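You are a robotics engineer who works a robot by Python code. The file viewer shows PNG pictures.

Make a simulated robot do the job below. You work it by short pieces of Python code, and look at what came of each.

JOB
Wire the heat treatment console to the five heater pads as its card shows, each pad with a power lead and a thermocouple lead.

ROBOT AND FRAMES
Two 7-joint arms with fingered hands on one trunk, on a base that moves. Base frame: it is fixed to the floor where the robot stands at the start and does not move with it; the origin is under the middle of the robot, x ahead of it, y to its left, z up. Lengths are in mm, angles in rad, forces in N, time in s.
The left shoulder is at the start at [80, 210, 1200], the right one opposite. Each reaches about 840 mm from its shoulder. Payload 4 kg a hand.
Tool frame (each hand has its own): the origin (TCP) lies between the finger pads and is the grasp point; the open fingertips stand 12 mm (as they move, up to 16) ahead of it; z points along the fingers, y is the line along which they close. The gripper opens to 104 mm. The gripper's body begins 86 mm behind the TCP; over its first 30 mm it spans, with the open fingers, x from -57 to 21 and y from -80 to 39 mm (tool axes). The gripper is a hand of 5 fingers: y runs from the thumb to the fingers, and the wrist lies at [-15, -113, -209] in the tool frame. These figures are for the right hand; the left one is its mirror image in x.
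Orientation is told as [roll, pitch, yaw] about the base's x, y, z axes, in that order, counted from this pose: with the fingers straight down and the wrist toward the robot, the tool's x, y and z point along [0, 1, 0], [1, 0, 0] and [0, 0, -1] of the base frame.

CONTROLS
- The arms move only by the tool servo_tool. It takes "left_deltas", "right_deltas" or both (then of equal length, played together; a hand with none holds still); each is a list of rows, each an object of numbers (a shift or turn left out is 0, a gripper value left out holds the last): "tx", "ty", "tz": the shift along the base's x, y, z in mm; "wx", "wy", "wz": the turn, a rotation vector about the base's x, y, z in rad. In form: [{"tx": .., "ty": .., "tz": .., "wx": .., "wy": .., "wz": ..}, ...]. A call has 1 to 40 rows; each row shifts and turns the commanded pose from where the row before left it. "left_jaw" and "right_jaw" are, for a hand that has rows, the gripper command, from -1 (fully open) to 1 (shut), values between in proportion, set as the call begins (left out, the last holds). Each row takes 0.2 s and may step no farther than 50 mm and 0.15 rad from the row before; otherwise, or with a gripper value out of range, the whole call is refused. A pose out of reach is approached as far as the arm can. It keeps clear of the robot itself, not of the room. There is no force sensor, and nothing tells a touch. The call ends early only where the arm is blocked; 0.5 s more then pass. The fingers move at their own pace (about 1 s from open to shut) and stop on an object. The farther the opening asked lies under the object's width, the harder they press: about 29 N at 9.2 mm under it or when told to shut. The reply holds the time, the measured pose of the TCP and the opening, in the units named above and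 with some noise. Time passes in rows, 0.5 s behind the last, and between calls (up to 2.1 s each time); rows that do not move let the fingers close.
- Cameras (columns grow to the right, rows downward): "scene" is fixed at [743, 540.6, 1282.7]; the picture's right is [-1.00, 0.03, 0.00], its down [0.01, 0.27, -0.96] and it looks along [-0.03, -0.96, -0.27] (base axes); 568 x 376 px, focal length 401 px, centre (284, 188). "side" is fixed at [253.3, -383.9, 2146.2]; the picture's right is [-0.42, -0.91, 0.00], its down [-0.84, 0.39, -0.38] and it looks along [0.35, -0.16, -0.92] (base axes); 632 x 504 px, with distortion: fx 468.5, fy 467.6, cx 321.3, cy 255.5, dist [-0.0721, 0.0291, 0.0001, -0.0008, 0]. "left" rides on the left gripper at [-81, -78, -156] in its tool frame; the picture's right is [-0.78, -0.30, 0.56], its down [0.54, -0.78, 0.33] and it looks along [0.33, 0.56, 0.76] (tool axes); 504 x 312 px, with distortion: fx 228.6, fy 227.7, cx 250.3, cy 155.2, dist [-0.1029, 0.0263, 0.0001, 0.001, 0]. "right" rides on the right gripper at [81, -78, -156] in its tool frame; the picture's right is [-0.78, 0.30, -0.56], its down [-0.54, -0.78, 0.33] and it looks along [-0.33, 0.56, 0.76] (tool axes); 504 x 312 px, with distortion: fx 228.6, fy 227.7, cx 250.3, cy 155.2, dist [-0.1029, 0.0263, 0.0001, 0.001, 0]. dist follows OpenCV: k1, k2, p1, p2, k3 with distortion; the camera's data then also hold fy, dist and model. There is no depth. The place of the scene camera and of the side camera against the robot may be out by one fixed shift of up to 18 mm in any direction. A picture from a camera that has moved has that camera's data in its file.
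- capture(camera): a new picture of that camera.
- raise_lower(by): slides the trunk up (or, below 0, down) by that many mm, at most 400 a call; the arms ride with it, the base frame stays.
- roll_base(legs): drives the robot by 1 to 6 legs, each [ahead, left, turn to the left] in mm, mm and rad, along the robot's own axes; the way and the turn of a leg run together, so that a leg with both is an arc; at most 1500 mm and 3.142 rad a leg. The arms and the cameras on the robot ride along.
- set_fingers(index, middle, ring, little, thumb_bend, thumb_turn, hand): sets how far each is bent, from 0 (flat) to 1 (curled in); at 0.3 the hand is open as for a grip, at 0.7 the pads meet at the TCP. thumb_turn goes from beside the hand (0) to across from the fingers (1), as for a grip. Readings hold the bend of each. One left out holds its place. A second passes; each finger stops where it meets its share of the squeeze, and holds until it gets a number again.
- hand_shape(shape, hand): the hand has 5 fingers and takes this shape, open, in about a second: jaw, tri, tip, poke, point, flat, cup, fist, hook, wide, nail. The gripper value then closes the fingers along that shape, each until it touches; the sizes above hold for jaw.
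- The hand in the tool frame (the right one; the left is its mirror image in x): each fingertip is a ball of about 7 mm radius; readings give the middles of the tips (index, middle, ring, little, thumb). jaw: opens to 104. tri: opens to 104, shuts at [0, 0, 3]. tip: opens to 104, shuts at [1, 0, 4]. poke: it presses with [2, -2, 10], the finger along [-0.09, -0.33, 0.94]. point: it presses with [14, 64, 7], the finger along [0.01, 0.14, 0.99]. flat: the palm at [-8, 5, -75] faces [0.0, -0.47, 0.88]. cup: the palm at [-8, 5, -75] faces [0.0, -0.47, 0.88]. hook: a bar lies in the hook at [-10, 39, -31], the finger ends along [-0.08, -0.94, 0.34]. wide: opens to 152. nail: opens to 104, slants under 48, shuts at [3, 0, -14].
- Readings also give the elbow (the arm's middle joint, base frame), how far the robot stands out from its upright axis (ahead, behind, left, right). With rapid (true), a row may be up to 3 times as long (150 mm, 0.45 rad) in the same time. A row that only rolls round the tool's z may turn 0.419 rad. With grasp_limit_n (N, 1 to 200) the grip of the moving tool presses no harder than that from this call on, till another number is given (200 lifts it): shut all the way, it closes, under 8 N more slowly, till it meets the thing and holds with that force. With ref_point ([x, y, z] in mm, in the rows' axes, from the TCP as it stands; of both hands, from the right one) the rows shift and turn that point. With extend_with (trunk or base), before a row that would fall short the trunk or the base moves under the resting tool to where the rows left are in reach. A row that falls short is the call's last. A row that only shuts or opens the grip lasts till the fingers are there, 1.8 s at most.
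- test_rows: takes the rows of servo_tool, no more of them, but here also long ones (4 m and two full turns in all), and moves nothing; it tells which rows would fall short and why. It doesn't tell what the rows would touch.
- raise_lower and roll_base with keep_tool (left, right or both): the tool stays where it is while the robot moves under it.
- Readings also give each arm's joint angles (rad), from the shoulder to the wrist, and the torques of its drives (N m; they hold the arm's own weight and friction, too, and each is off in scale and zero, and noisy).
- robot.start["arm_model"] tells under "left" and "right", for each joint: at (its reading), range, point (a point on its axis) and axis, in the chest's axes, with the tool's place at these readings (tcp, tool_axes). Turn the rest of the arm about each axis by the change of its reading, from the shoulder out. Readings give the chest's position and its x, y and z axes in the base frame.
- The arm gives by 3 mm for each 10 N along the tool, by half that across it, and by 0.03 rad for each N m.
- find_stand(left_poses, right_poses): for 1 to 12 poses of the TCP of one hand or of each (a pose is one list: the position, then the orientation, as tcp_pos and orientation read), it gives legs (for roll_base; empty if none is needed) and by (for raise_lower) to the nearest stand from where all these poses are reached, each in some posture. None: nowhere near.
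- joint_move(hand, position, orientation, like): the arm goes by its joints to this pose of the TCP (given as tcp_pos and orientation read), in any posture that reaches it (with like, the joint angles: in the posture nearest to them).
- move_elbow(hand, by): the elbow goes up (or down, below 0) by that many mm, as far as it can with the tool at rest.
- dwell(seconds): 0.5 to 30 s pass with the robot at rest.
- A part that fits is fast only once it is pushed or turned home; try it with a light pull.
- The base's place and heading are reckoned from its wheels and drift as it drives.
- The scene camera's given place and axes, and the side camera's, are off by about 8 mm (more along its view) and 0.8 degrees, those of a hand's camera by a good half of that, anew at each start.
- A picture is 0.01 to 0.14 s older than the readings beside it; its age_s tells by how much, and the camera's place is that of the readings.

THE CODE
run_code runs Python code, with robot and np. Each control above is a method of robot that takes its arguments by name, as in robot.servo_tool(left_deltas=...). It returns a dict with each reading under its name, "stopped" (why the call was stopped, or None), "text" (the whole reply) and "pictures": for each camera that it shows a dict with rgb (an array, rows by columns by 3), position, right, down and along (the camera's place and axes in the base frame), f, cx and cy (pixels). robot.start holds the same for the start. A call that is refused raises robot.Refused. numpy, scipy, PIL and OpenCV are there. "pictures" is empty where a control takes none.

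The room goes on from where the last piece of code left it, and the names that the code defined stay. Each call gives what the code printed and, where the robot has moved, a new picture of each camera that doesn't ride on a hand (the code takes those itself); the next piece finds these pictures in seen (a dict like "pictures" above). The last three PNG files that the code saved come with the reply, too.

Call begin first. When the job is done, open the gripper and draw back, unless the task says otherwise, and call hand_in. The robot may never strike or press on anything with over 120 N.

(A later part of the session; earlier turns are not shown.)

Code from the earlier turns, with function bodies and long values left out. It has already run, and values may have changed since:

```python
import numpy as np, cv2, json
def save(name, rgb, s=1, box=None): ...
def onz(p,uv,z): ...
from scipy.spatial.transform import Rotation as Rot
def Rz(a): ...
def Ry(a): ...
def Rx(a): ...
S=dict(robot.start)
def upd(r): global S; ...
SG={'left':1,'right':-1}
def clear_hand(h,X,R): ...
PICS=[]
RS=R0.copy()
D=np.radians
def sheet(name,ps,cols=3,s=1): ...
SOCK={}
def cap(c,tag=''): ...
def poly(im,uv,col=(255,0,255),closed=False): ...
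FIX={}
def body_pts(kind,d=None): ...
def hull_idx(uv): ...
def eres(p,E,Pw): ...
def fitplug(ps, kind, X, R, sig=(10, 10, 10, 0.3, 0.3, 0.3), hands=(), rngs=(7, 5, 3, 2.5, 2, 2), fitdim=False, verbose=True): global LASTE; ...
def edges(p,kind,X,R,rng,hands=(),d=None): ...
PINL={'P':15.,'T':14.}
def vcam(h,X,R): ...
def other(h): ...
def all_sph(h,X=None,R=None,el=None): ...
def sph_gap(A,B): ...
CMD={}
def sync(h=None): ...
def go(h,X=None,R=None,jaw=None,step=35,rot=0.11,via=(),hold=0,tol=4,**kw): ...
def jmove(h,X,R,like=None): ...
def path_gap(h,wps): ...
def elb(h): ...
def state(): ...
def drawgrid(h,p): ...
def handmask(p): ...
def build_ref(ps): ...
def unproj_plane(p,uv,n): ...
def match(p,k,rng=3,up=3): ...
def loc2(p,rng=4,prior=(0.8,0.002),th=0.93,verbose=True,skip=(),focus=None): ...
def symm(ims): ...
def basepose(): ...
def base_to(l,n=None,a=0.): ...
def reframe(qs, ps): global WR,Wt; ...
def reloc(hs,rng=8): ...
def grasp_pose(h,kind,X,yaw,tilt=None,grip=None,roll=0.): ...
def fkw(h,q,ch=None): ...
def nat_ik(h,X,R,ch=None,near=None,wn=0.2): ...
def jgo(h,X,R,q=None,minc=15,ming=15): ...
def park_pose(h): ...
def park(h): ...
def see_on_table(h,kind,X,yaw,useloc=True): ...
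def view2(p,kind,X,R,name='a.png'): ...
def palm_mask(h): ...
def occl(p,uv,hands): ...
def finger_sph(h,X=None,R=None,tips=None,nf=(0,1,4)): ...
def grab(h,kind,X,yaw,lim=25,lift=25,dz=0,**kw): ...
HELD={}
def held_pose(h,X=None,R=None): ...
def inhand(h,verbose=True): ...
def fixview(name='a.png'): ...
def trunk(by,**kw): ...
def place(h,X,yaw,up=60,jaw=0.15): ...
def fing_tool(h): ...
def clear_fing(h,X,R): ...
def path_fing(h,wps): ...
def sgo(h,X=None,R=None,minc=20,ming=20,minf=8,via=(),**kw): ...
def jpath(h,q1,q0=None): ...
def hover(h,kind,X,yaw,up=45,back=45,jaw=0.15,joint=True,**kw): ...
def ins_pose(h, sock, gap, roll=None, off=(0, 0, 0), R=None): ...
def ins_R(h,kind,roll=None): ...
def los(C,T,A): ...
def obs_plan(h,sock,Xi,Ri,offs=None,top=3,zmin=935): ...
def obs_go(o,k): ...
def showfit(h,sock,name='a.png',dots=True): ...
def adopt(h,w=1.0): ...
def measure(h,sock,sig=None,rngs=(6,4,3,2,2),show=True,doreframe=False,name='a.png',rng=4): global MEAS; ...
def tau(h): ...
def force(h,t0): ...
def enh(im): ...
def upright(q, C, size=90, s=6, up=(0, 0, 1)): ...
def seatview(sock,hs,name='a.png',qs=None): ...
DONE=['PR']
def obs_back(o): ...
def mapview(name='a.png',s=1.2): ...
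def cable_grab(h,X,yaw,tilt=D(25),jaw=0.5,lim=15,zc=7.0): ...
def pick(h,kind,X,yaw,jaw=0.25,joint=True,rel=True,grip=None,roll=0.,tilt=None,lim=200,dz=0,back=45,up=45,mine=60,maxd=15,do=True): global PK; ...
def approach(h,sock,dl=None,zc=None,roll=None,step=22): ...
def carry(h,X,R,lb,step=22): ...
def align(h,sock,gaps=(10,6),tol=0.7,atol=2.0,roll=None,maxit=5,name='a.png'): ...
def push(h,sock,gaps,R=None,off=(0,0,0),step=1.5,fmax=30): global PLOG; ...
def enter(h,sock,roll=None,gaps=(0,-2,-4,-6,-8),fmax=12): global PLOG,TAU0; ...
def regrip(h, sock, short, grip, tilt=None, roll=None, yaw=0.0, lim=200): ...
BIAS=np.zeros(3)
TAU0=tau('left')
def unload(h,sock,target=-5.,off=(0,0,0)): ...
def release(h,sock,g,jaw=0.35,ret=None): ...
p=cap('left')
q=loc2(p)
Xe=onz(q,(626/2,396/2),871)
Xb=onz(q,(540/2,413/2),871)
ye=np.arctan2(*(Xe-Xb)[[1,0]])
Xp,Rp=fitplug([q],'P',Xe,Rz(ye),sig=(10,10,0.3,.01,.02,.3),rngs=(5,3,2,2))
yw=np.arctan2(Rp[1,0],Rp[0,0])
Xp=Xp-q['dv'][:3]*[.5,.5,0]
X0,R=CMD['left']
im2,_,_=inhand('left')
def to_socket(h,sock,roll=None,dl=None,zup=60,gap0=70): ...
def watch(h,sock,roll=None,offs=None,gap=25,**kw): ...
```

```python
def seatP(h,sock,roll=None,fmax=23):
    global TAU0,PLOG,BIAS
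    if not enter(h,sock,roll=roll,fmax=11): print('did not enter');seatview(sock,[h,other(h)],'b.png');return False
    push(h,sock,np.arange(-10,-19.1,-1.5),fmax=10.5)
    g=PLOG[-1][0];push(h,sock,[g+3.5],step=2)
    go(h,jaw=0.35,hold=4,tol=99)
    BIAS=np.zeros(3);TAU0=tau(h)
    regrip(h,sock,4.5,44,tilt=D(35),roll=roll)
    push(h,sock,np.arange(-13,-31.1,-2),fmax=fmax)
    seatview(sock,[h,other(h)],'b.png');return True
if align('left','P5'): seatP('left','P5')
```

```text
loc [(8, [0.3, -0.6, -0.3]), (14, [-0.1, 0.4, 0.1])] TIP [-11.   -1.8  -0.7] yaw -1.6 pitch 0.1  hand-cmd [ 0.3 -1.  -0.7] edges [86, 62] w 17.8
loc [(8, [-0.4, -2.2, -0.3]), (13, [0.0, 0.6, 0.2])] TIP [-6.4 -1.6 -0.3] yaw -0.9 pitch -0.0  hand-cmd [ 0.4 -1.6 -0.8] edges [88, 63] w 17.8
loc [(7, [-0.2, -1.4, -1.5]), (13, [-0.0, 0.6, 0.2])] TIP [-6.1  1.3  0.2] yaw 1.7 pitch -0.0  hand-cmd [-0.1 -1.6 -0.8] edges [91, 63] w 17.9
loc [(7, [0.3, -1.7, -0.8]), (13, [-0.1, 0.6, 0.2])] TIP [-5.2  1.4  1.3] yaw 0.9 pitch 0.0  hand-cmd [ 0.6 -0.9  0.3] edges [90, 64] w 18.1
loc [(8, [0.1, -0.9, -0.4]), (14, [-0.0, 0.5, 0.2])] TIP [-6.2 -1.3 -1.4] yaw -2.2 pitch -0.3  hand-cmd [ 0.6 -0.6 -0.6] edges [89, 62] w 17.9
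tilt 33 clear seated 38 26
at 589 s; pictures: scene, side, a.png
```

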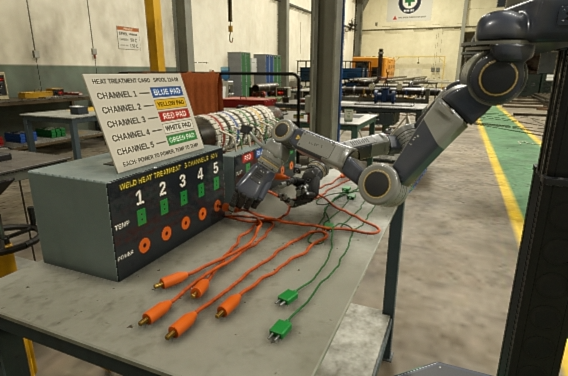

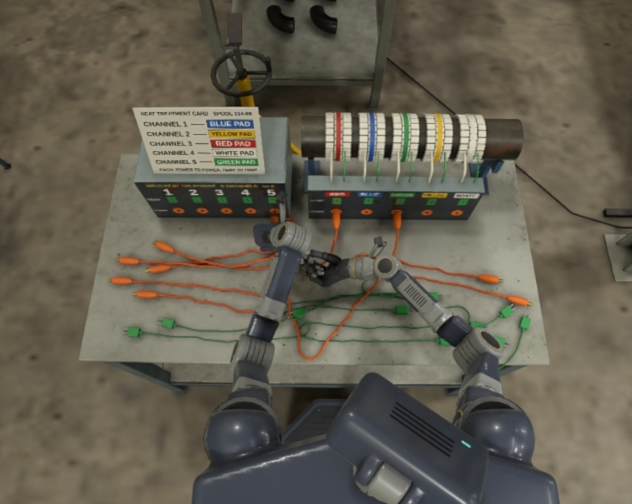

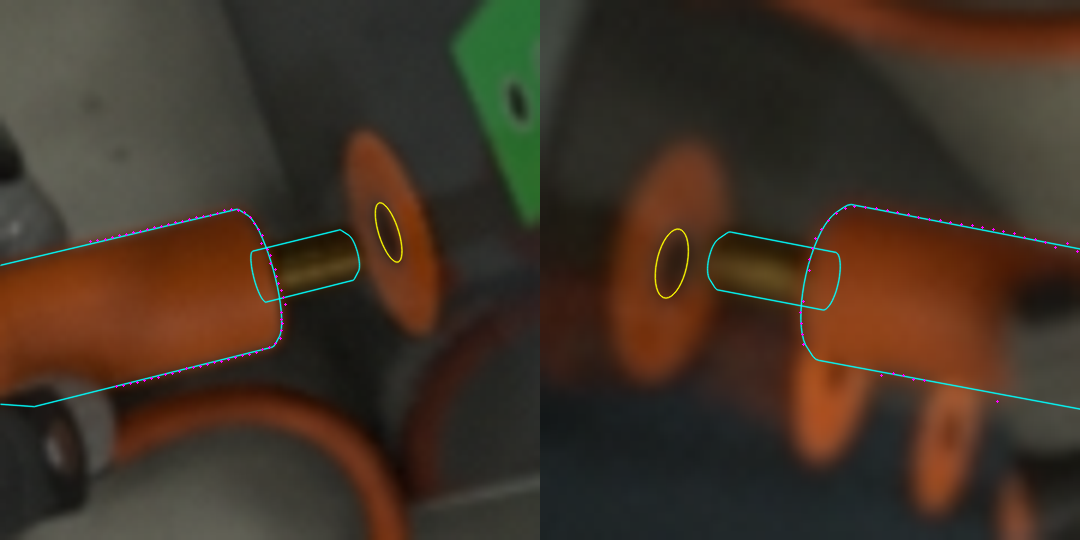

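```python
for i in range(3):
    measure('left','P5',show=False,rngs=(4,3,2,2));print(np.array(S['left_fingertips'])[[0,4]].tolist());upd(robot.dwell(seconds=0.5))
def nudge(h,sock,gap=5,tol=0.5,maxit=5,gain=0.8):
    for i in range(maxit):
        t=MEAS['tip']
        if np.linalg.norm(t[1:])<tol and abs(t[0]+gap)<2.5: break
        go(h,CMD[h][0]+np.r_[(-gap-t[0])*0.8,-gain*t[1:]],None,step=3,hold=3)
        measure(h,sock,show=False,rngs=(4,3,2,2))
    # let the held pose stand for a pure shift from here
    k,_,Q=HELD[h];X,R=CMD[h];t=MEAS['tip'];Xf=SOCK[sock]+[t[0]-PINL[k],0.6*t[1],0.6*t[2]]
    Rp=R@Q;Rp=Rot.align_vectors([[1,0,0]],[Rp[:,0]])[0].as_matrix()@Rp
    HELD[h]=(k,R.T@(Xf-X),R.T@Rp)
    return np.linalg.norm(t[1:])<tol*1.6
print(nudge('left','P5'));showfit('left','P5')
```

```text
loc [(8, [0.1, -0.9, -0.4]), (13, [-0.0, 0.5, 0.2])] TIP [-6.2 -1.4 -1.4] yaw -2.3 pitch -0.4  hand-cmd [ 0.6 -0.6 -0.6] edges [89, 63] w 17.9
[[-1.0, 21.3, 4.1], [3.9, -8.6, 3.1]]
loc [(8, [0.1, -0.9, -0.4]), (14, [-0.0, 0.5, 0.2])] TIP [-6.3 -1.4 -1.5] yaw -2.3 pitch -0.4  hand-cmd [ 0.5 -0.6 -0.7] edges [89, 64] w 17.9
[[-1.0, 21.3, 4.1], [3.9, -8.6, 3.1]]
loc [(8, [0.1, -0.9, -0.4]), (14, [0.0, 0.5, 0.2])] TIP [-6.1 -1.6 -1.6] yaw -2.3 pitch -0.4  hand-cmd [ 0.7 -0.9 -0.7] edges [89, 63] w 17.9
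[[-1.0, 21.3, 4.1], [3.9, -8.6, 3.1]]
loc [(7, [-0.2, -0.2, -1.1]), (13, [-0.0, 0.5, 0.2])] TIP [-5.3  0.1  0.1] yaw -1.3 pitch -0.1  hand-cmd [ 0.6 -1.2 -0.8] edges [88, 64] w 17.8
True
at 591 s; pictures: scene, side, a.png
```

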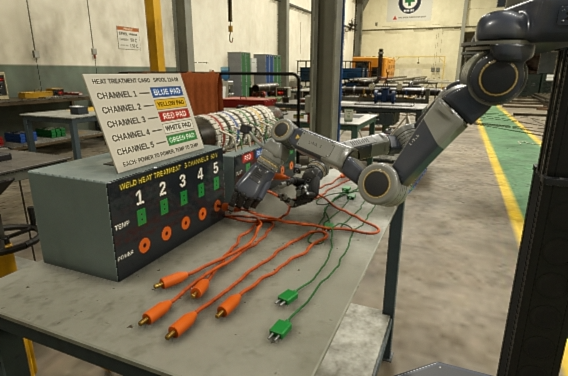

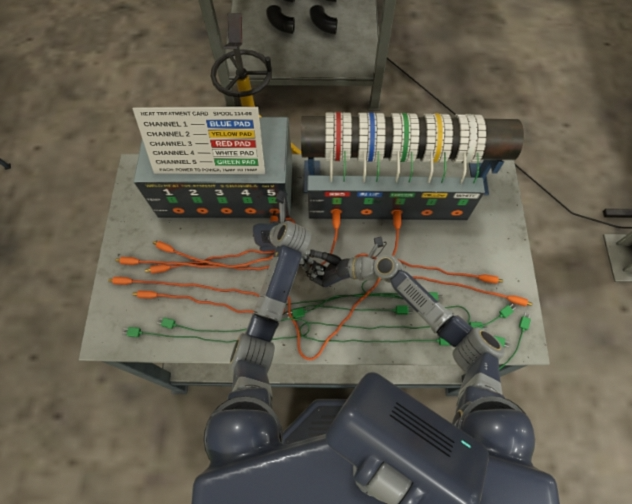

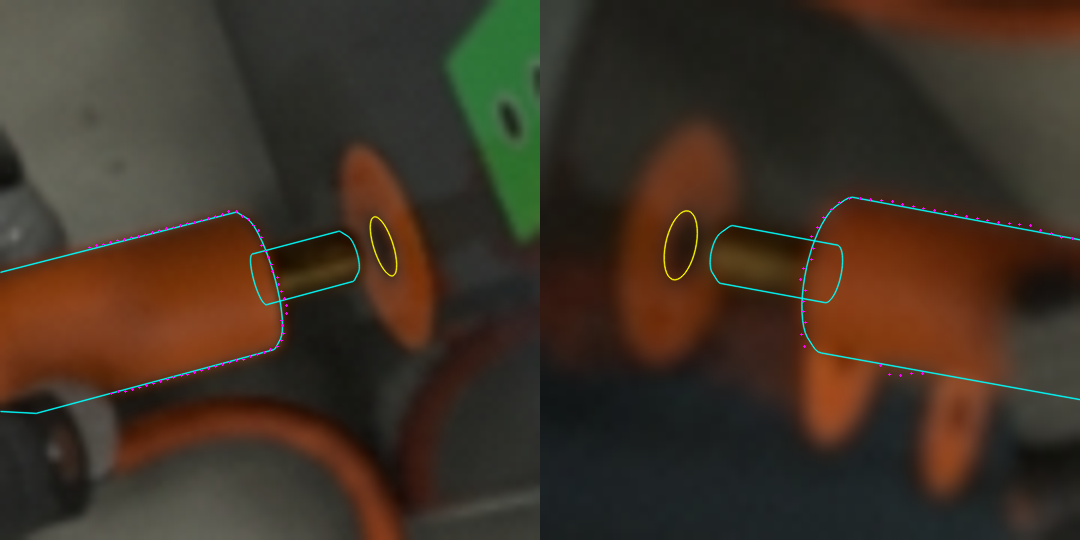

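```python
def enter(h,sock,roll=None,gaps=(0,-2,-4,-6,-8),fmax=12):
    global TAU0,PLOG;PLOG=[]
    X,R=ins_pose(h,sock,3,R=CMD[h][1]);go(h,X,R,step=2,hold=2);TAU0=tau(h)
    return push(h,sock,gaps,fmax=fmax)
def align(h,sock,gaps=(12,7),atol=2.5,roll=None,name='a.png',tol=0.5):
    for i in range(4):
        adopt(h,1.0 if i==0 else 0.7)
        X,R=ins_pose(h,sock,gaps[min(i,len(gaps)-1)],roll=roll);sgo(h,X,R,step=6,rot=0.05,hold=3,minc=3,minf=2)
        measure(h,sock,show=False,rngs=(4,3,2,2));a=MEAS['R'][:,0]
        rl=abs(np.degrees(np.arctan(MEAS['R'][1,1]/MEAS['R'][2,1]))) if sock[0]=='T' else 0
        if np.degrees(np.linalg.norm(a[1:]))<atol and rl<2.0: break
    ok=nudge(h,sock,tol=tol);showfit(h,sock,name)
    X,R=ins_pose(h,sock,-PINL[sock[0]],R=CMD[h][1]);c,f=clear_hand(h,X,R),clear_fing(h,X,R);print('tilt %.0f'%np.degrees(np.arcsin(R[0,2])),'clear seated %.0f %.0f'%(c,f))
    return ok and c>3 and f>1
seatP('left','P5')
```

```text
depth:dev/F 0:-0.8/0(0,-0) 2:0.9/-0(-0,0) 4:0.3/2(0,-1) 6:-0.8/4(0,-1) 8:-0.4/1(-1,-0) w 18.3 [[-2.4, 21.6, 4.0], [3.2, -7.1, 1.4]]
depth:dev/F 10:-2.5/4(0,-0) 12:-2.5/5(1,-1) 13:-2.7/7(2,-1) 14:-4.0/9(2,-1) 16:-4.4/10(1,-1) 18:-5.5/11(2,-1) LIMIT w 18.2 [[-2.1, 21.5, 4.3], [3.1, -8.2, 1.8]]
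depth:dev/F 14:-2.5/8(2,-1) w 18.2 [[-2.1, 21.5, 4.3], [1.9, -7.9, 2.7]]
regrip w 11.4 [[-1.7, 12.7, 4.0], [1.6, -13.7, 2.0]]
depth:dev/F 13:-3.4/7(-1,-1) 15:-4.0/12(-1,-2) 17:-5.7/14(-0,-2) 19:-7.1/17(-1,-2) 21:-7.5/19(-2,-2) 23:-10.1/21(-3,-2) 25:-7.3/20(-3,-3) 27:-8.9/24(-3,-3) LIMIT w 11.9 [[-1.7, 12.7, 4.0], [4.5, -13.4, 1.9]]
at 613 s; pictures: scene, side, b.png
```

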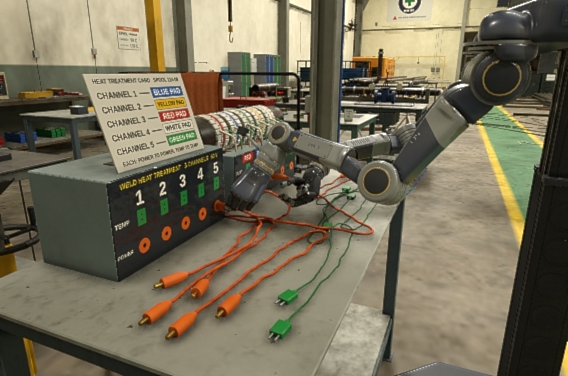

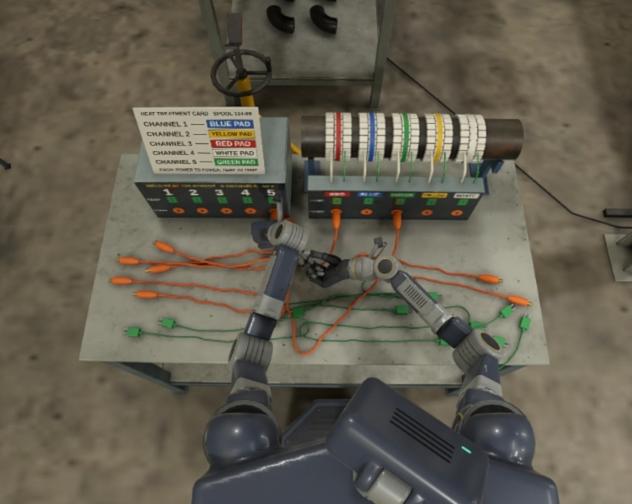

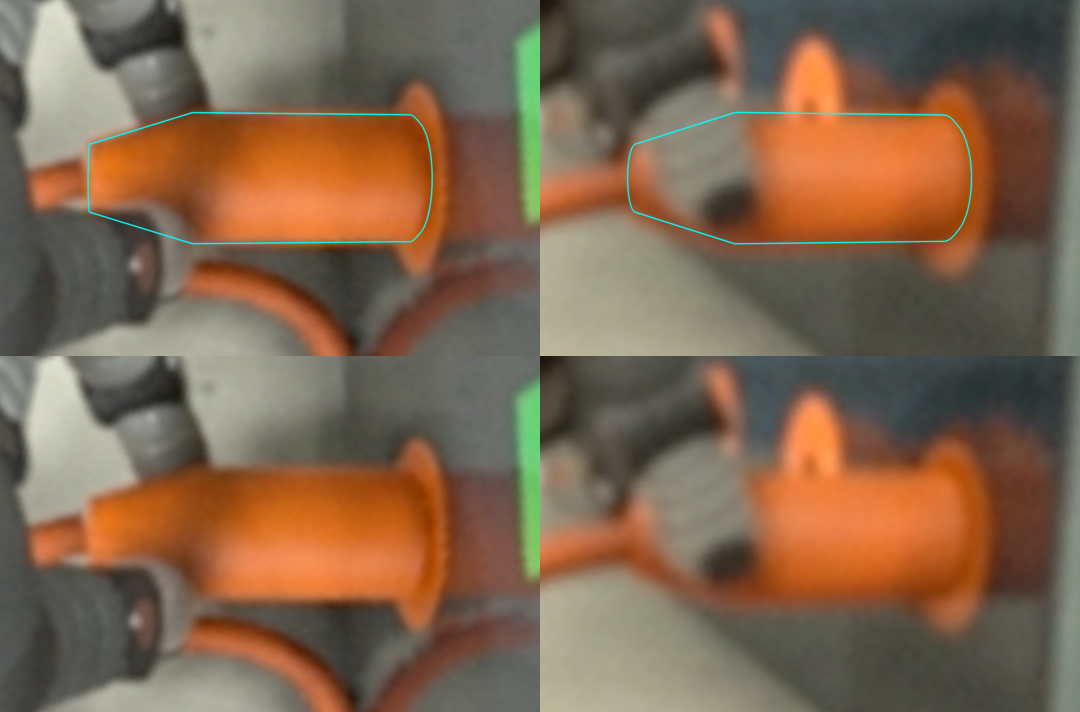

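```python
def finish(h,sock,parkh=True):
    g=unload(h,sock);release(h,sock,g)
    qs=[loc2(cap(c),focus=SOCK[sock],prior=(1.0,0.0025),verbose=False,skip=(sock,)) for c in(h,other(h))]
    k=sock[0];R=np.eye(3) if k=='P' else Rx(D(90));ims=[]
    for q in qs:
        im,tf=upright(q,SOCK[sock]+[-25,0,0],s=5);uv=tf(SOCK[sock]+body_pts(k)@R.T);poly(im,uv[hull_idx(uv)],(0,255,255),True);ims.append(im)
    sheet('b.png',ims,2);DONE.append(sock)
    obs_back(other(h));sgo(h,CMD[h][0]+[-60,0,60])
    if parkh: park(h)
finish('left','P5')
base_to(-700)
pick('left','P',(842,-748),D(-97),lim=25,do=False);mapview('c.png',1.0)
```

```text
pulled with 5.8 N at 12.5 dev [2.6 0.8 0.3]
base [316.765, -698.213, 0.004] dt 3.1
q=[0.38, 0.41, -0.72, 1.52, 0.6, -1.04, 0.39] m=0.97 cl=100 cb=48 el=[487.0, -431.0, 977.0]
loc2 left 5 PY TY LY PW TW med 0.02 max 0.08 [ 1.5  0.3 -1.3] [-0.7 -0.   0. ]
reframe [-1.5 -0.2  0.4] yaw -0.0000
loc2 left 5 PY TY LY PW TW med 0.02 max 0.09 [ 0.1  0.1 -0.8] [-0.7  0.4  0.2]
fit [ 842.3 -741.   871.2] axis [-0.173, -0.985, -0.002] [(97, 113, 0.17)] 
yaw -100.0
look first
at 641 s; pictures: scene, side, b.png, a.png, c.png
```

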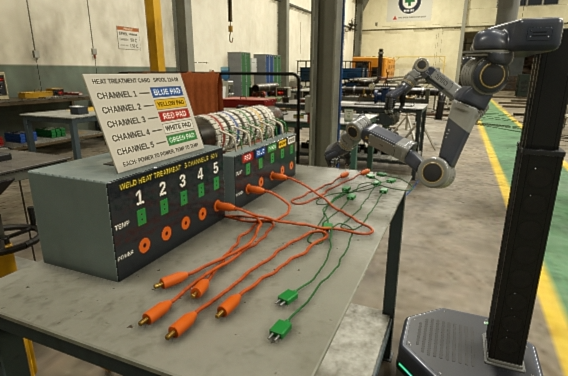

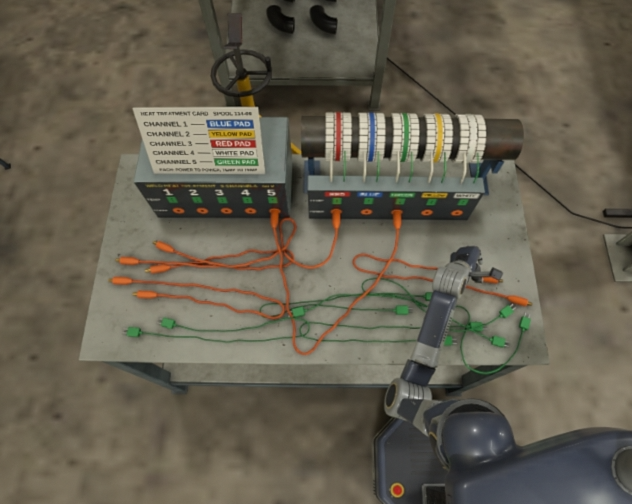

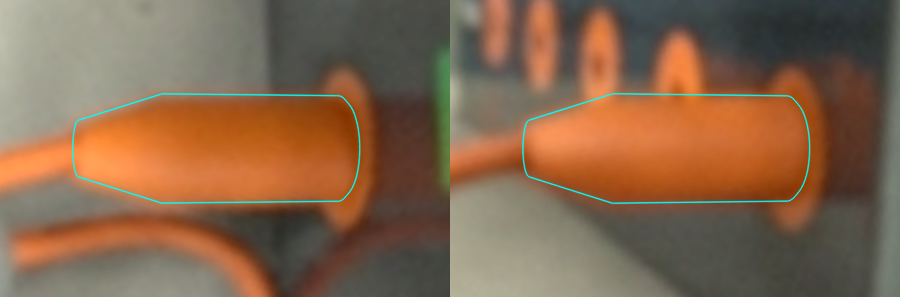

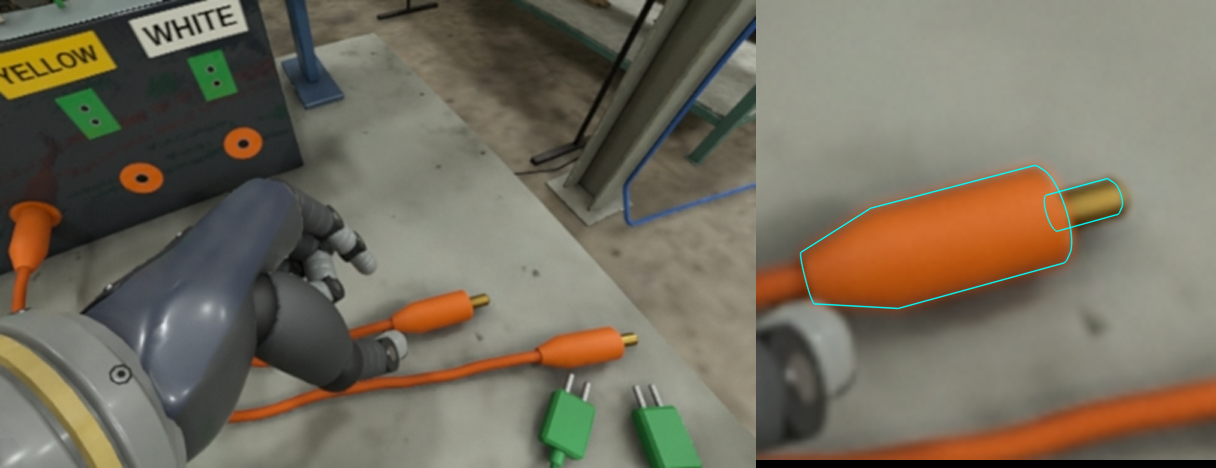

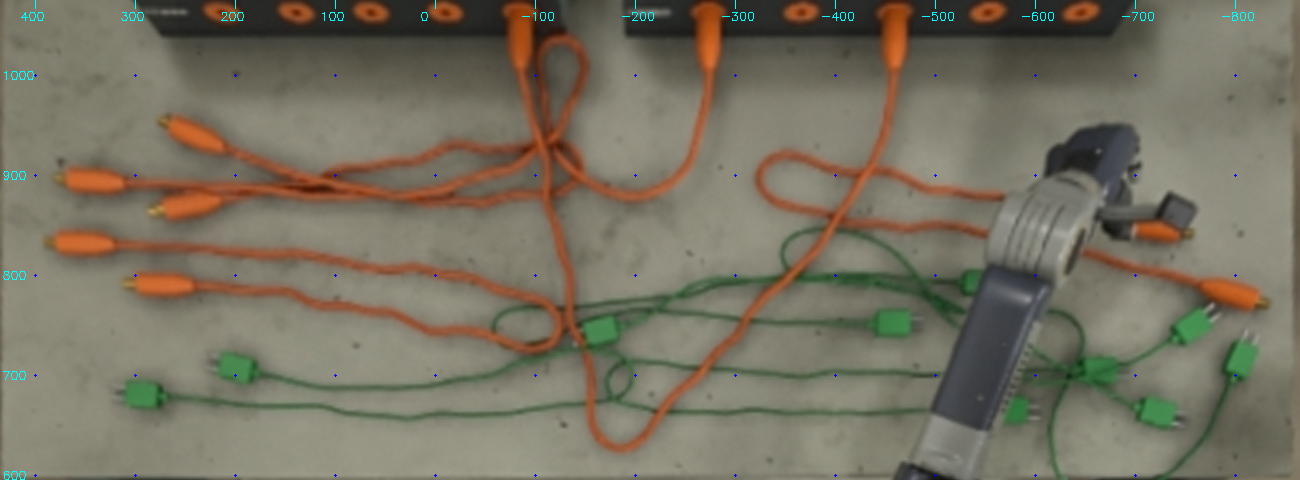

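```python
p=PICS[-1] if PICS[-1]['cam']=='left' else cap('left')
for nm,uv in(('col plate a',(548/1.5,183/1.5)),('col plate b',(590/1.5,224/1.5)),('stand',(533/1.5,162/1.5))): print(nm,onz(p,uv,0))
print([onz(FIX['side'],uv,0) for uv in((605,236),(612,280))])
sgo('right',CMD['right'][0]+[0,0,60],Rz(-D(60))@Ry(-D(35))@RS)
pr=cap('right');save('a.png',pr['rgb'],2);print(pr['position'],pr['along']);state()
```

```text
col plate a [ 1402.6 -1702.7     0. ]
col plate b [ 1153.9 -1709.7     0. ]
stand [ 1534.7 -1727.8     0. ]
[array([ 1397.2, -1695.8,     0. ]), array([ 1155.5, -1676.8,     0. ])]
[ 707.1 -887.7 1226.4] [ 0.2 -0.9 -0.3]
left [ 853.9 -674.7  917.1] [0.35, 0.41, -0.65, 1.55, 0.6, -1.11, 0.38] el [ 489.1 -434.8  977.8] w 37.7
right [  718.  -1065.6  1138. ] [0.82, 0.57, -1.02, 2.34, -0.78, -2.02, 0.71] el [  491.7 -1027.8  1001.1] w 9.2
chest [ 320.5 -696.3 1259.8]
at 644 s; pictures: scene, side, a.png
```

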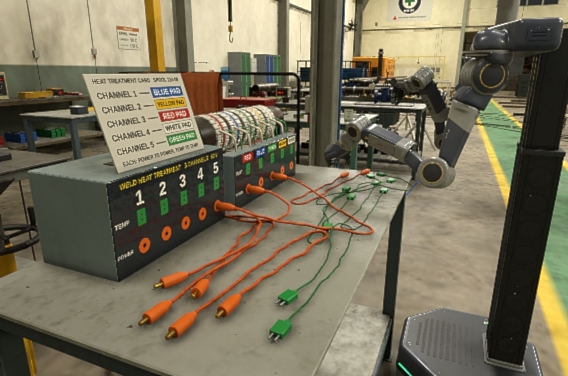

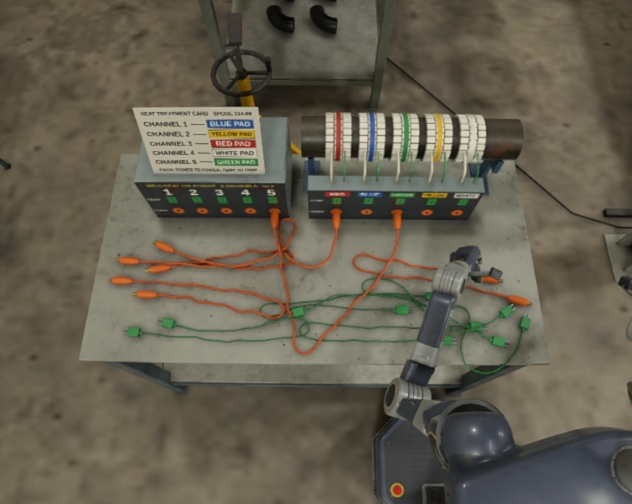

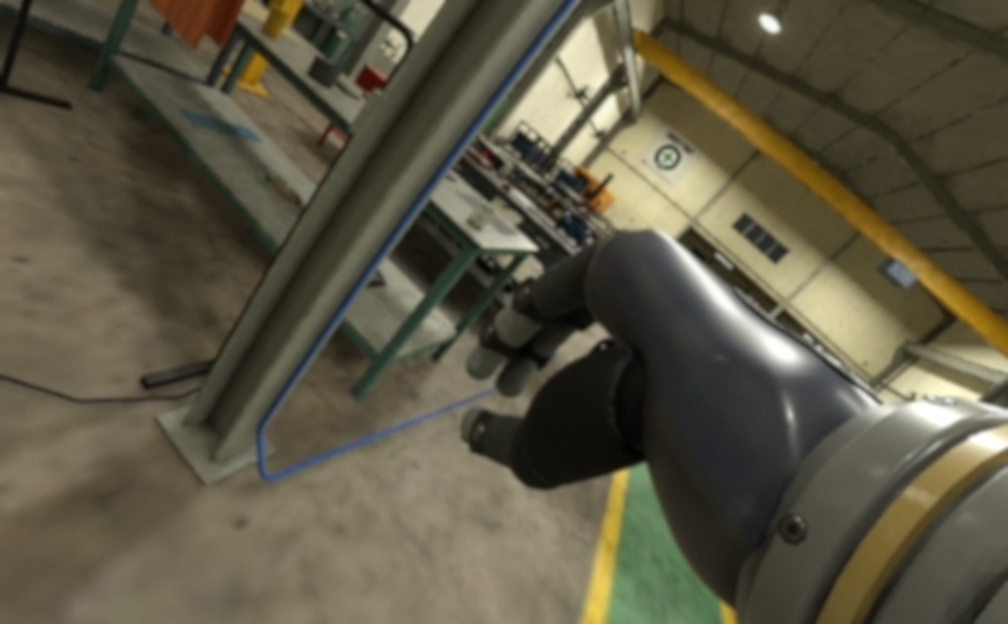

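```python
sgo('right',*park_pose('right'));park('right')
def checkhand(h):
    im,Xf,Rf=inhand(h);sheet('p.png',[im],1)
    k,t,Q=HELD[h];X,R=CMD[h];Xh,Rh=held_pose(h);d=Rh.T@(Xf-Xh)
    w=S[h+'_gripper_width']
    if len(LASTE[0]['t'])<25 or not(10<w<24): raise Exception('grasp doubtful')
    HELD[h]=(k,t+Q@np.array([d[0],0,0]),Q)
grab('left','P',*PK,lim=25)
checkhand('left');sgo('left',CMD['left'][0]+[0,0,70],step=15)
to_socket('left','PW');watch('left','PW',gap=28);state()
```

```text
down err [ 1.   1.3 -0.5]
width 11.8 [[-0.2, 13.2, 4.3], [9.4, -3.2, -57.5], [-1.6, -16.5, 2.4]]
width 11.4 [[-0.2, 13.2, 4.3], [7.7, -2.3, -58.0], [-1.6, -16.5, 2.4]]
in hand: shift [1.1 0.2 0.3] turn deg [1.2 1.5 3.9] edges 61 w 11.4
base [320.948, -775.61, 0.01] dt 2.4
base [323.15, -865.859, 0.003] dt 2.3
0.52 [ 882.7 -726.2  948.3] [-2.16, 1.16, 2.21] q=[0.29, 0.84, -1.31, 1.02, 2.01, -0.71, 2.1] m=0.85 cl=120 cb=108 el=[606.0, -1152.0, 1056.0] c 36 g 33 [-110. -290.   50.] (380, 150) (36, 33, 948)
loc [(5, [0.3, -1.4, 0.1]), (6, [0.4, -1.4, 0.2])] reframe [-0.2  1.4 -0.1] yaw 0.0001
TIP [-28.3  -5.1   4.9] yaw -3.3 pitch 6.6  hand-cmd [-0.6 -0.1  0.8] edges [64, 60] w 12.0
left [ 967.8 -633.   912.8] [0.1, 0.64, -0.35, 1.22, -0.31, -1.46, 2.02] el [ 563.9 -630.5 1007.6] w 12.0
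right [ 883.9 -729.1  949.3] [0.28, 0.79, -1.22, 1.04, 1.9, -0.74, 2.14] el [  596.1 -1149.9  1043.2] w 9.2
chest [ 322.9 -862.1 1259.8]
at 677 s; pictures: scene, side, p.png, a.png
```

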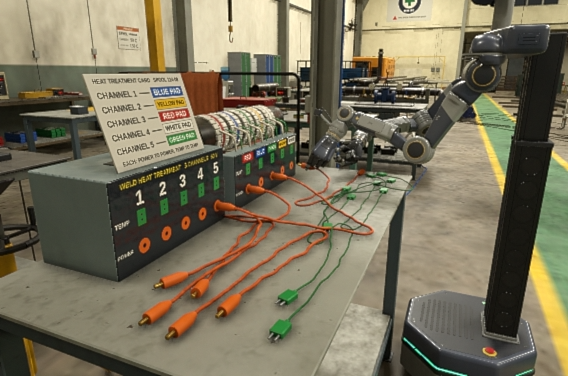

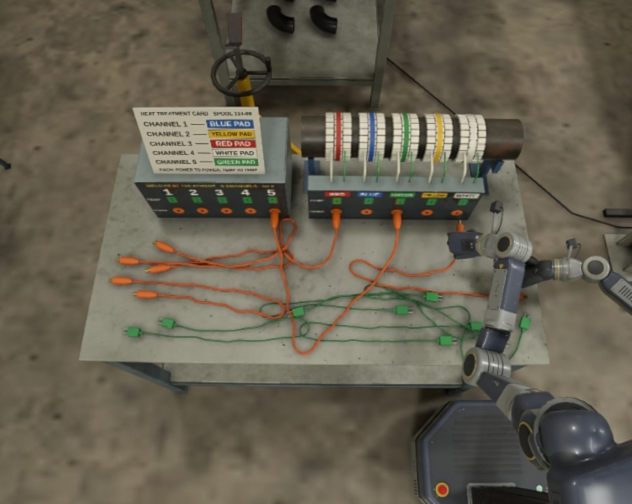

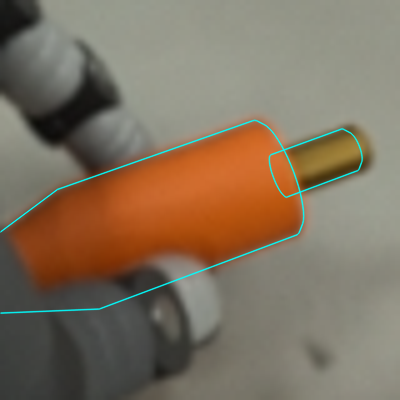

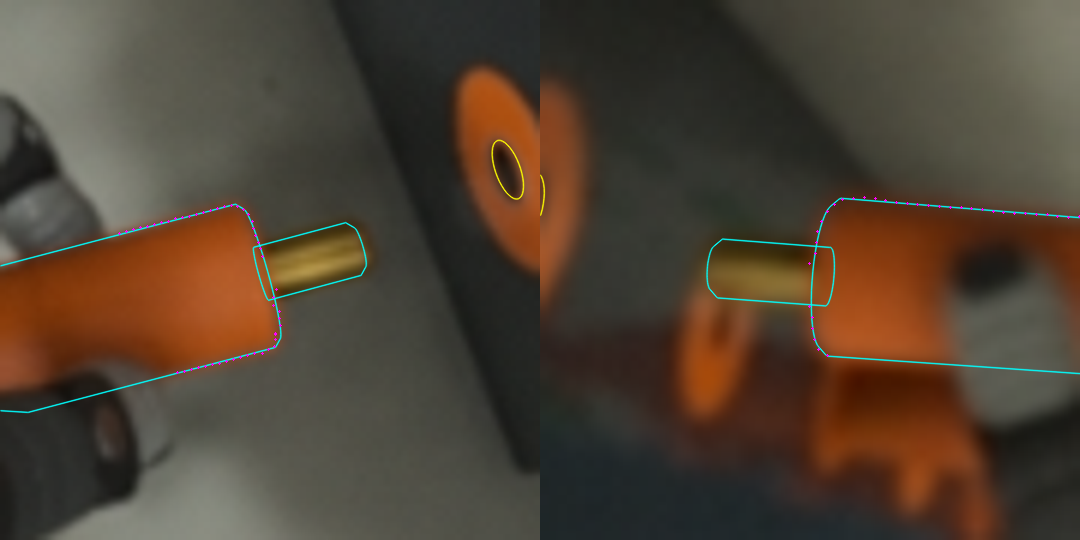

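```python
def seatP(h,sock,roll=None,fmax=24):
    global TAU0,PLOG,BIAS
    if not enter(h,sock,roll=roll,fmax=11): print('did not enter');seatview(sock,[h,other(h)],'b.png');return False
    push(h,sock,np.arange(-10,-19.1,-1.5),fmax=10.5)
    g=PLOG[-1][0];push(h,sock,[g+3.5],step=2)
    go(h,jaw=0.35,hold=4,tol=99)
    BIAS=np.zeros(3);TAU0=tau(h)
    regrip(h,sock,4.5,46,tilt=D(35),roll=roll)
    push(h,sock,np.arange(-13,-31.1,-2),fmax=fmax)
    seatview(sock,[h,other(h)],'b.png');return True
if align('left','PW'): seatP('left','PW')
```

```text
loc [(2, [0.6, -0.6, -0.3]), (7, [0.3, 0.6, 0.4])] TIP [-12.2  -0.2   1.1] yaw -0.2 pitch 0.1  hand-cmd [-0.8 -0.   1.6] edges [68, 65] w 12.0
loc [(1, [0.4, 0.0, 0.1]), (5, [0.1, 0.1, 0.3])] TIP [-6.  -1.8  0. ] yaw -0.6 pitch -0.1  hand-cmd [0. 0. 0.] edges [67, 60] w 12.0
loc [(1, [-0.2, -0.1, -0.1]), (6, [0.1, 0.1, 0.3])] TIP [-5.6 -0.5  0.2] yaw -0.5 pitch 0.5  hand-cmd [0. 0. 0.] edges [68, 62] w 12.0
loc [(1, [-0.5, -0.3, -0.2]), (6, [0.1, 0.1, 0.3])] TIP [-4.7  0.9 -1. ] yaw -0.2 pitch 0.6  hand-cmd [0. 0. 0.] edges [69, 62] w 12.0
loc [(1, [1.3, -0.8, -0.2]), (6, [0.1, 0.1, 0.2])] TIP [-5.6 -0.6  0.2] yaw -0.3 pitch 1.0  hand-cmd [0. 0. 0.] edges [69, 63] w 12.0
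loc [(1, [0.4, -0.1, 0.0]), (6, [0.1, 0.1, 0.3])] TIP [-4.5  0.7 -1.1] yaw -0.2 pitch 0.7  hand-cmd [0. 0. 0.] edges [69, 63] w 12.0
tilt 27 clear seated 33 18
at 701 s; pictures: scene, side, a.png
```

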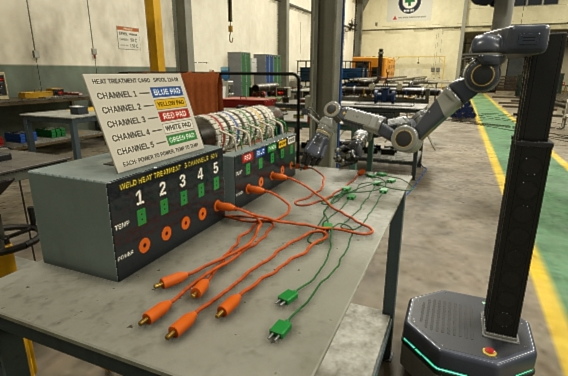

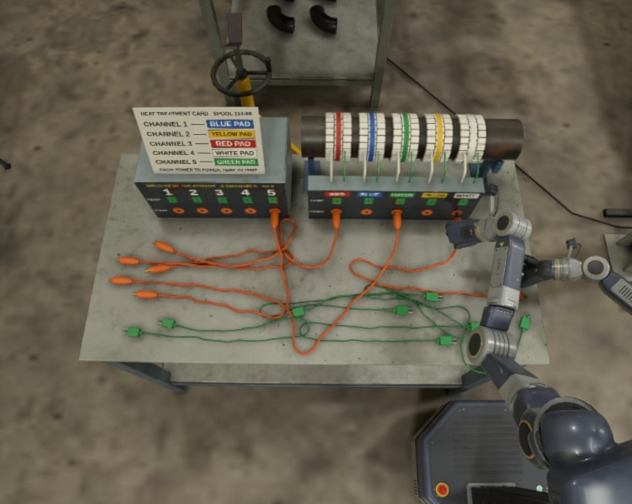

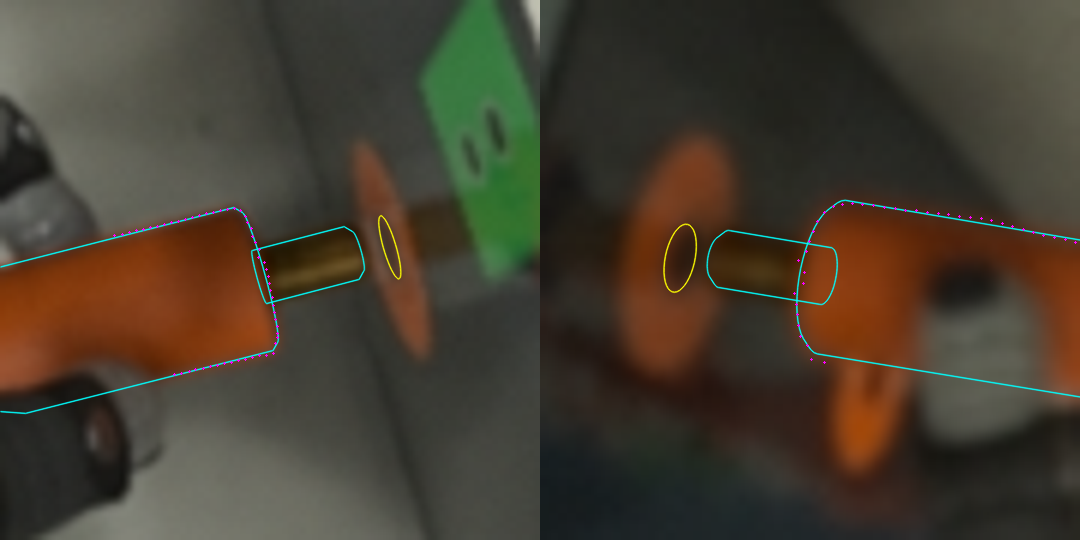

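```python
def nudge(h,sock,gap=6,tol=0.5,maxit=5,gain=0.9):
    for i in range(maxit):
        t=MEAS['tip']
        if i>0 and np.linalg.norm(t[1:])<tol and abs(t[0]+gap)<2.5: break
        X=CMD[h][0]+np.r_[(-gap-t[0])*0.9,-(gain if i else 0.6)*t[1:]]
        go(h,X,None,step=2.5,hold=2,via=[(X-[7,0,0],CMD[h][1])])
        measure(h,sock,show=False,rngs=(4,3,2,2))
    k,_,Q=HELD[h];X,R=CMD[h];t=MEAS['tip'];Xf=SOCK[sock]+[t[0]-PINL[k],0.3*t[1],0.3*t[2]]
    Rp=R@Q;Rp=Rot.align_vectors([[1,0,0]],[Rp[:,0]])[0].as_matrix()@Rp
    HELD[h]=(k,R.T@(Xf-X),R.T@Rp)
    return np.linalg.norm(t[1:])<tol*1.6
if nudge('left','PW'): showfit('left','PW');seatP('left','PW')
```

```text
loc [(1, [0.1, 0.4, 0.2]), (6, [0.1, 0.1, 0.3])] TIP [-7.  -3.7  0.3] yaw -4.9 pitch 1.0  hand-cmd [0. 0. 0.] edges [66, 62] w 11.6
loc [(1, [0.4, -0.7, -0.3]), (6, [0.1, 0.1, 0.2])] TIP [-4.9  2.6  0.6] yaw -1.5 pitch 0.8  hand-cmd [0. 0. 0.] edges [69, 61] w 11.7
loc [(1, [0.2, 0.1, 0.1]), (6, [0.2, 0.1, 0.3])] TIP [-6.6 -0.7  0.3] yaw -1.5 pitch 1.0  hand-cmd [0. 0. 0.] edges [69, 61] w 11.7
loc [(1, [-0.0, -0.2, -0.1]), (6, [0.1, 0.1, 0.3])] TIP [-5.1  0.8 -0.2] yaw -1.5 pitch 1.0  hand-cmd [0. 0. 0.] edges [69, 62] w 11.7
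loc [(1, [0.5, -0.8, -0.3]), (5, [0.1, 0.1, 0.3])] TIP [-6.2  2.  -0.2] yaw 1.8 pitch 0.5  hand-cmd [0. 0. 0.] edges [67, 62] w 11.7
at 714 s; pictures: scene, side
```

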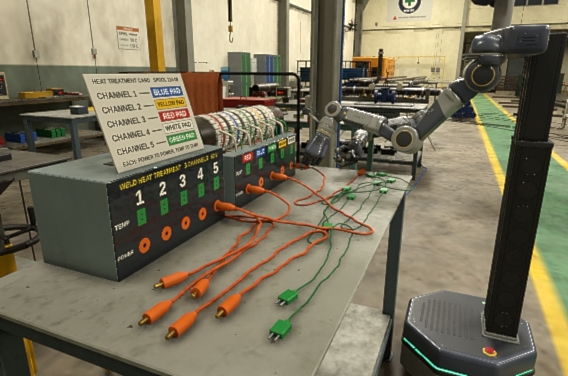

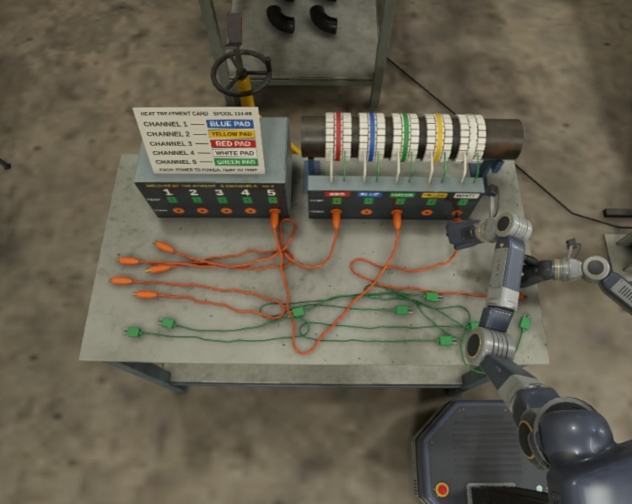

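```python
def creep(h,sock,gaps=(3.5,1.5),gain=0.5,tol=0.8,maxit=6):
    for i in range(maxit):
        t=MEAS['tip'];g=gaps[min(i,len(gaps)-1)]
        if i>=len(gaps) and np.linalg.norm(t[1:])<tol: break
        go(h,CMD[h][0]+np.r_[max(0,-g-t[0])*0.9,-gain*t[1:]],None,step=1.5,hold=2)
        adopt_t(h,sock,np.r_[max(0,-g-t[0])*0.9,-gain*t[1:]]+t)
        measure(h,sock,show=False,rngs=(3,2,2));print('   tips',np.array(S[h+'_fingertips'])[[0,4]].tolist())
    t=MEAS['tip'];adopt_t(h,sock,np.r_[t[0],0.3*t[1:]])
    return np.linalg.norm(t[1:])<tol*1.5
def adopt_t(h,sock,tip):
    k,_,Q=HELD[h];X,R=CMD[h];Rp=R@Q;Rp=Rot.align_vectors([[1,0,0]],[Rp[:,0]])[0].as_matrix()@Rp
    HELD[h]=(k,R.T@(SOCK[sock]+tip-[PINL[k],0,0]-X),R.T@Rp)
def enter(h,sock,roll=None,gaps=(-1,-3,-5,-7,-8.5),fmax=12):
    global TAU0,PLOG;PLOG=[];TAU0=tau(h)
    return push(h,sock,gaps,fmax=fmax,step=1.0)
if creep('left','PW'): showfit('left','PW');seatP('left','PW')
```

```text
loc [(1, [1.0, -0.2, 0.0]), (5, [0.1, 0.1, 0.3])] TIP [-3.5  0.2 -0.1] yaw 1.1 pitch 0.8  hand-cmd [0. 0. 0.] edges [68, 64] w 11.6
   tips [[-0.1, 13.2, 3.6], [-0.8, -16.9, 3.5]]
loc [(0, [0.0, 0.0, 0.0]), (5, [0.1, 0.1, 0.3])] TIP [-2.3  0.1  0.3] yaw 0.4 pitch 0.5  hand-cmd [0. 0. 0.] edges [67, 64] w 11.6
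   tips [[-0.1, 13.2, 3.6], [-0.8, -16.9, 3.5]]
depth:dev/F 1:-2.4/2(-0,-1) 3:-2.1/3(-0,-1) 5:-1.5/4(-0,-1) 7:-3.3/7(-1,-1) 8:-3.5/8(-0,-1) w 11.6 [[-0.1, 13.2, 3.6], [1.2, -17.3, 2.9]]
depth:dev/F 10:-2.8/7(0,-1) 12:-3.9/9(0,-1) 13:-5.2/10(1,-1) 14:-6.2/13(0,-2) LIMIT w 11.6 [[-0.1, 13.2, 3.6], [0.9, -16.7, 1.7]]
depth:dev/F 11:-3.0/6(1,-0) w 11.7 [[-0.1, 13.2, 3.6], [-0.3, -17.4, 3.7]]
regrip w 12.1 [[0.5, 13.5, 4.0], [0.2, -10.8, 2.0]]
depth:dev/F 13:-2.7/8(-1,-1) 15:-4.4/10(-0,-2) 17:-6.0/17(-1,-2) 19:-7.8/19(-1,-3) 21:-9.6/21(-0,-4) 23:-10.9/25(-1,-4) LIMIT w 12.0 [[-0.1, 14.7, 4.0], [2.6, -10.1, 1.4]]
at 737 s; pictures: scene, side, a.png, b.png
```

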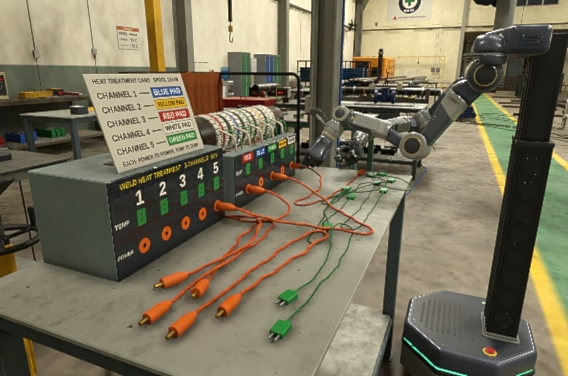

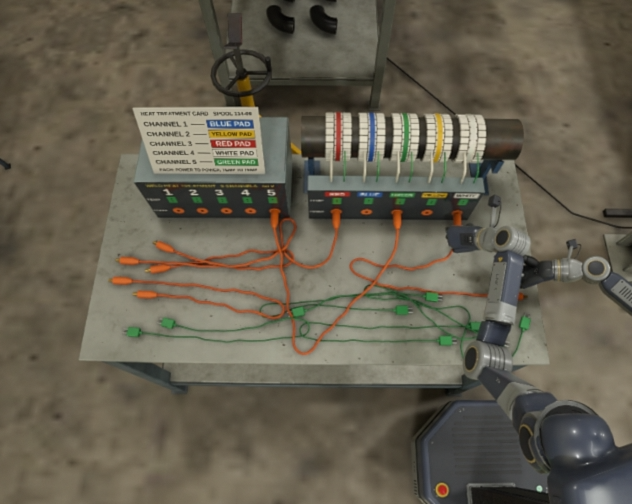

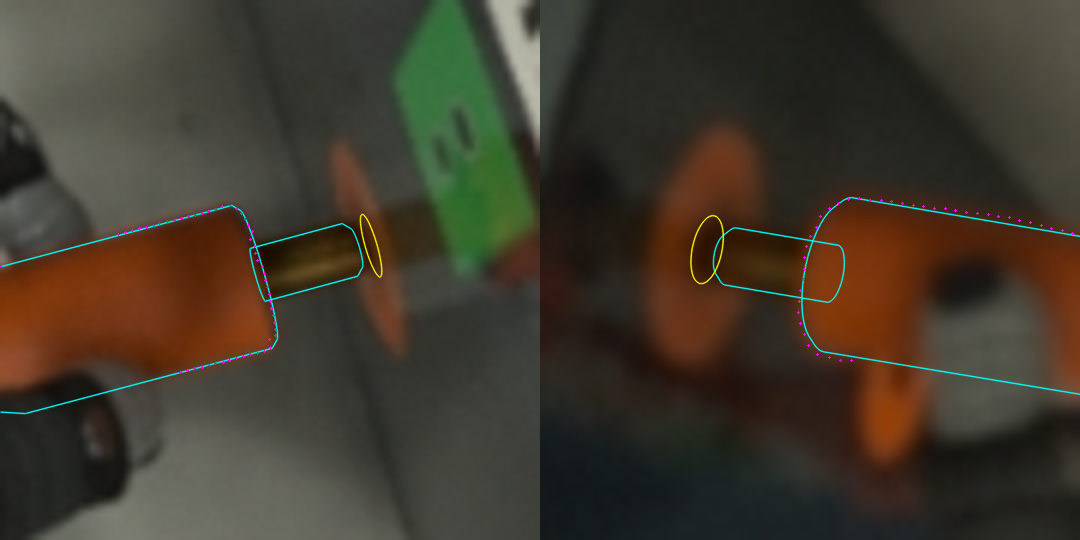

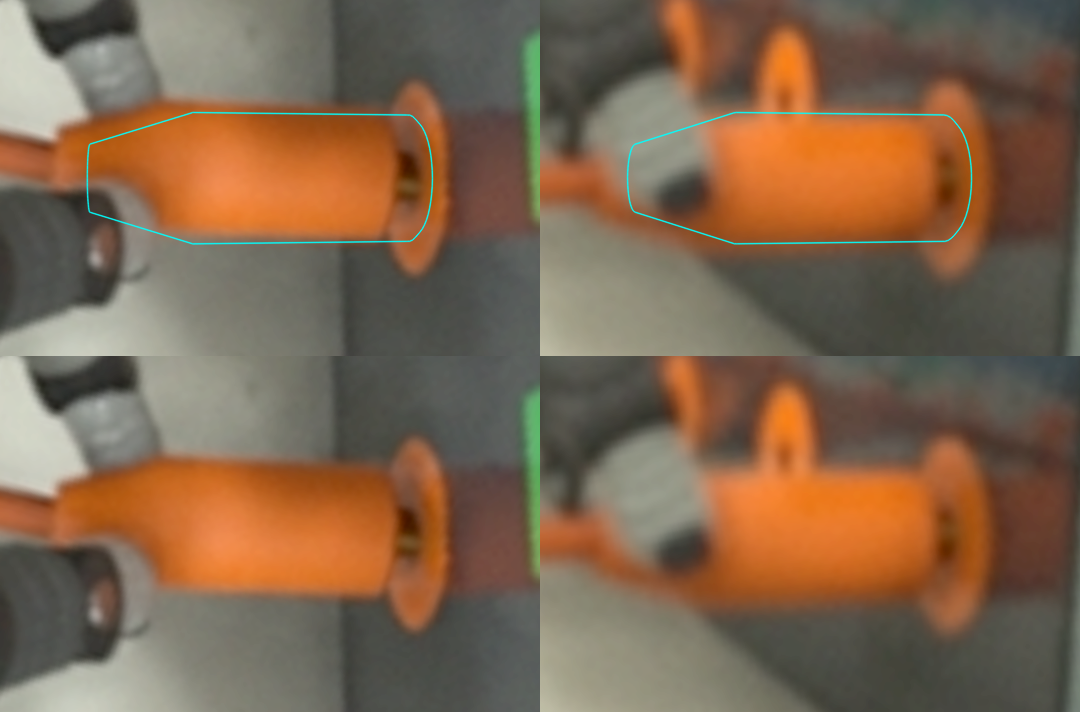

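```python
for off in((0,-1,0.7),(0,-2,1.2)): push('left','PW',[-23],off=off)
seatview('PW',['left','right'],'b.png');
```

```text
depth:dev/F 23:-10.8/25(-2,-4) w 12.0 [[-0.1, 14.7, 4.0], [2.6, -10.1, 1.4]]
depth:dev/F 23:-10.7/25(-2,-2) w 12.0 [[-0.1, 14.7, 4.0], [2.6, -10.1, 1.4]]
at 738 s; pictures: scene, side, b.png
```

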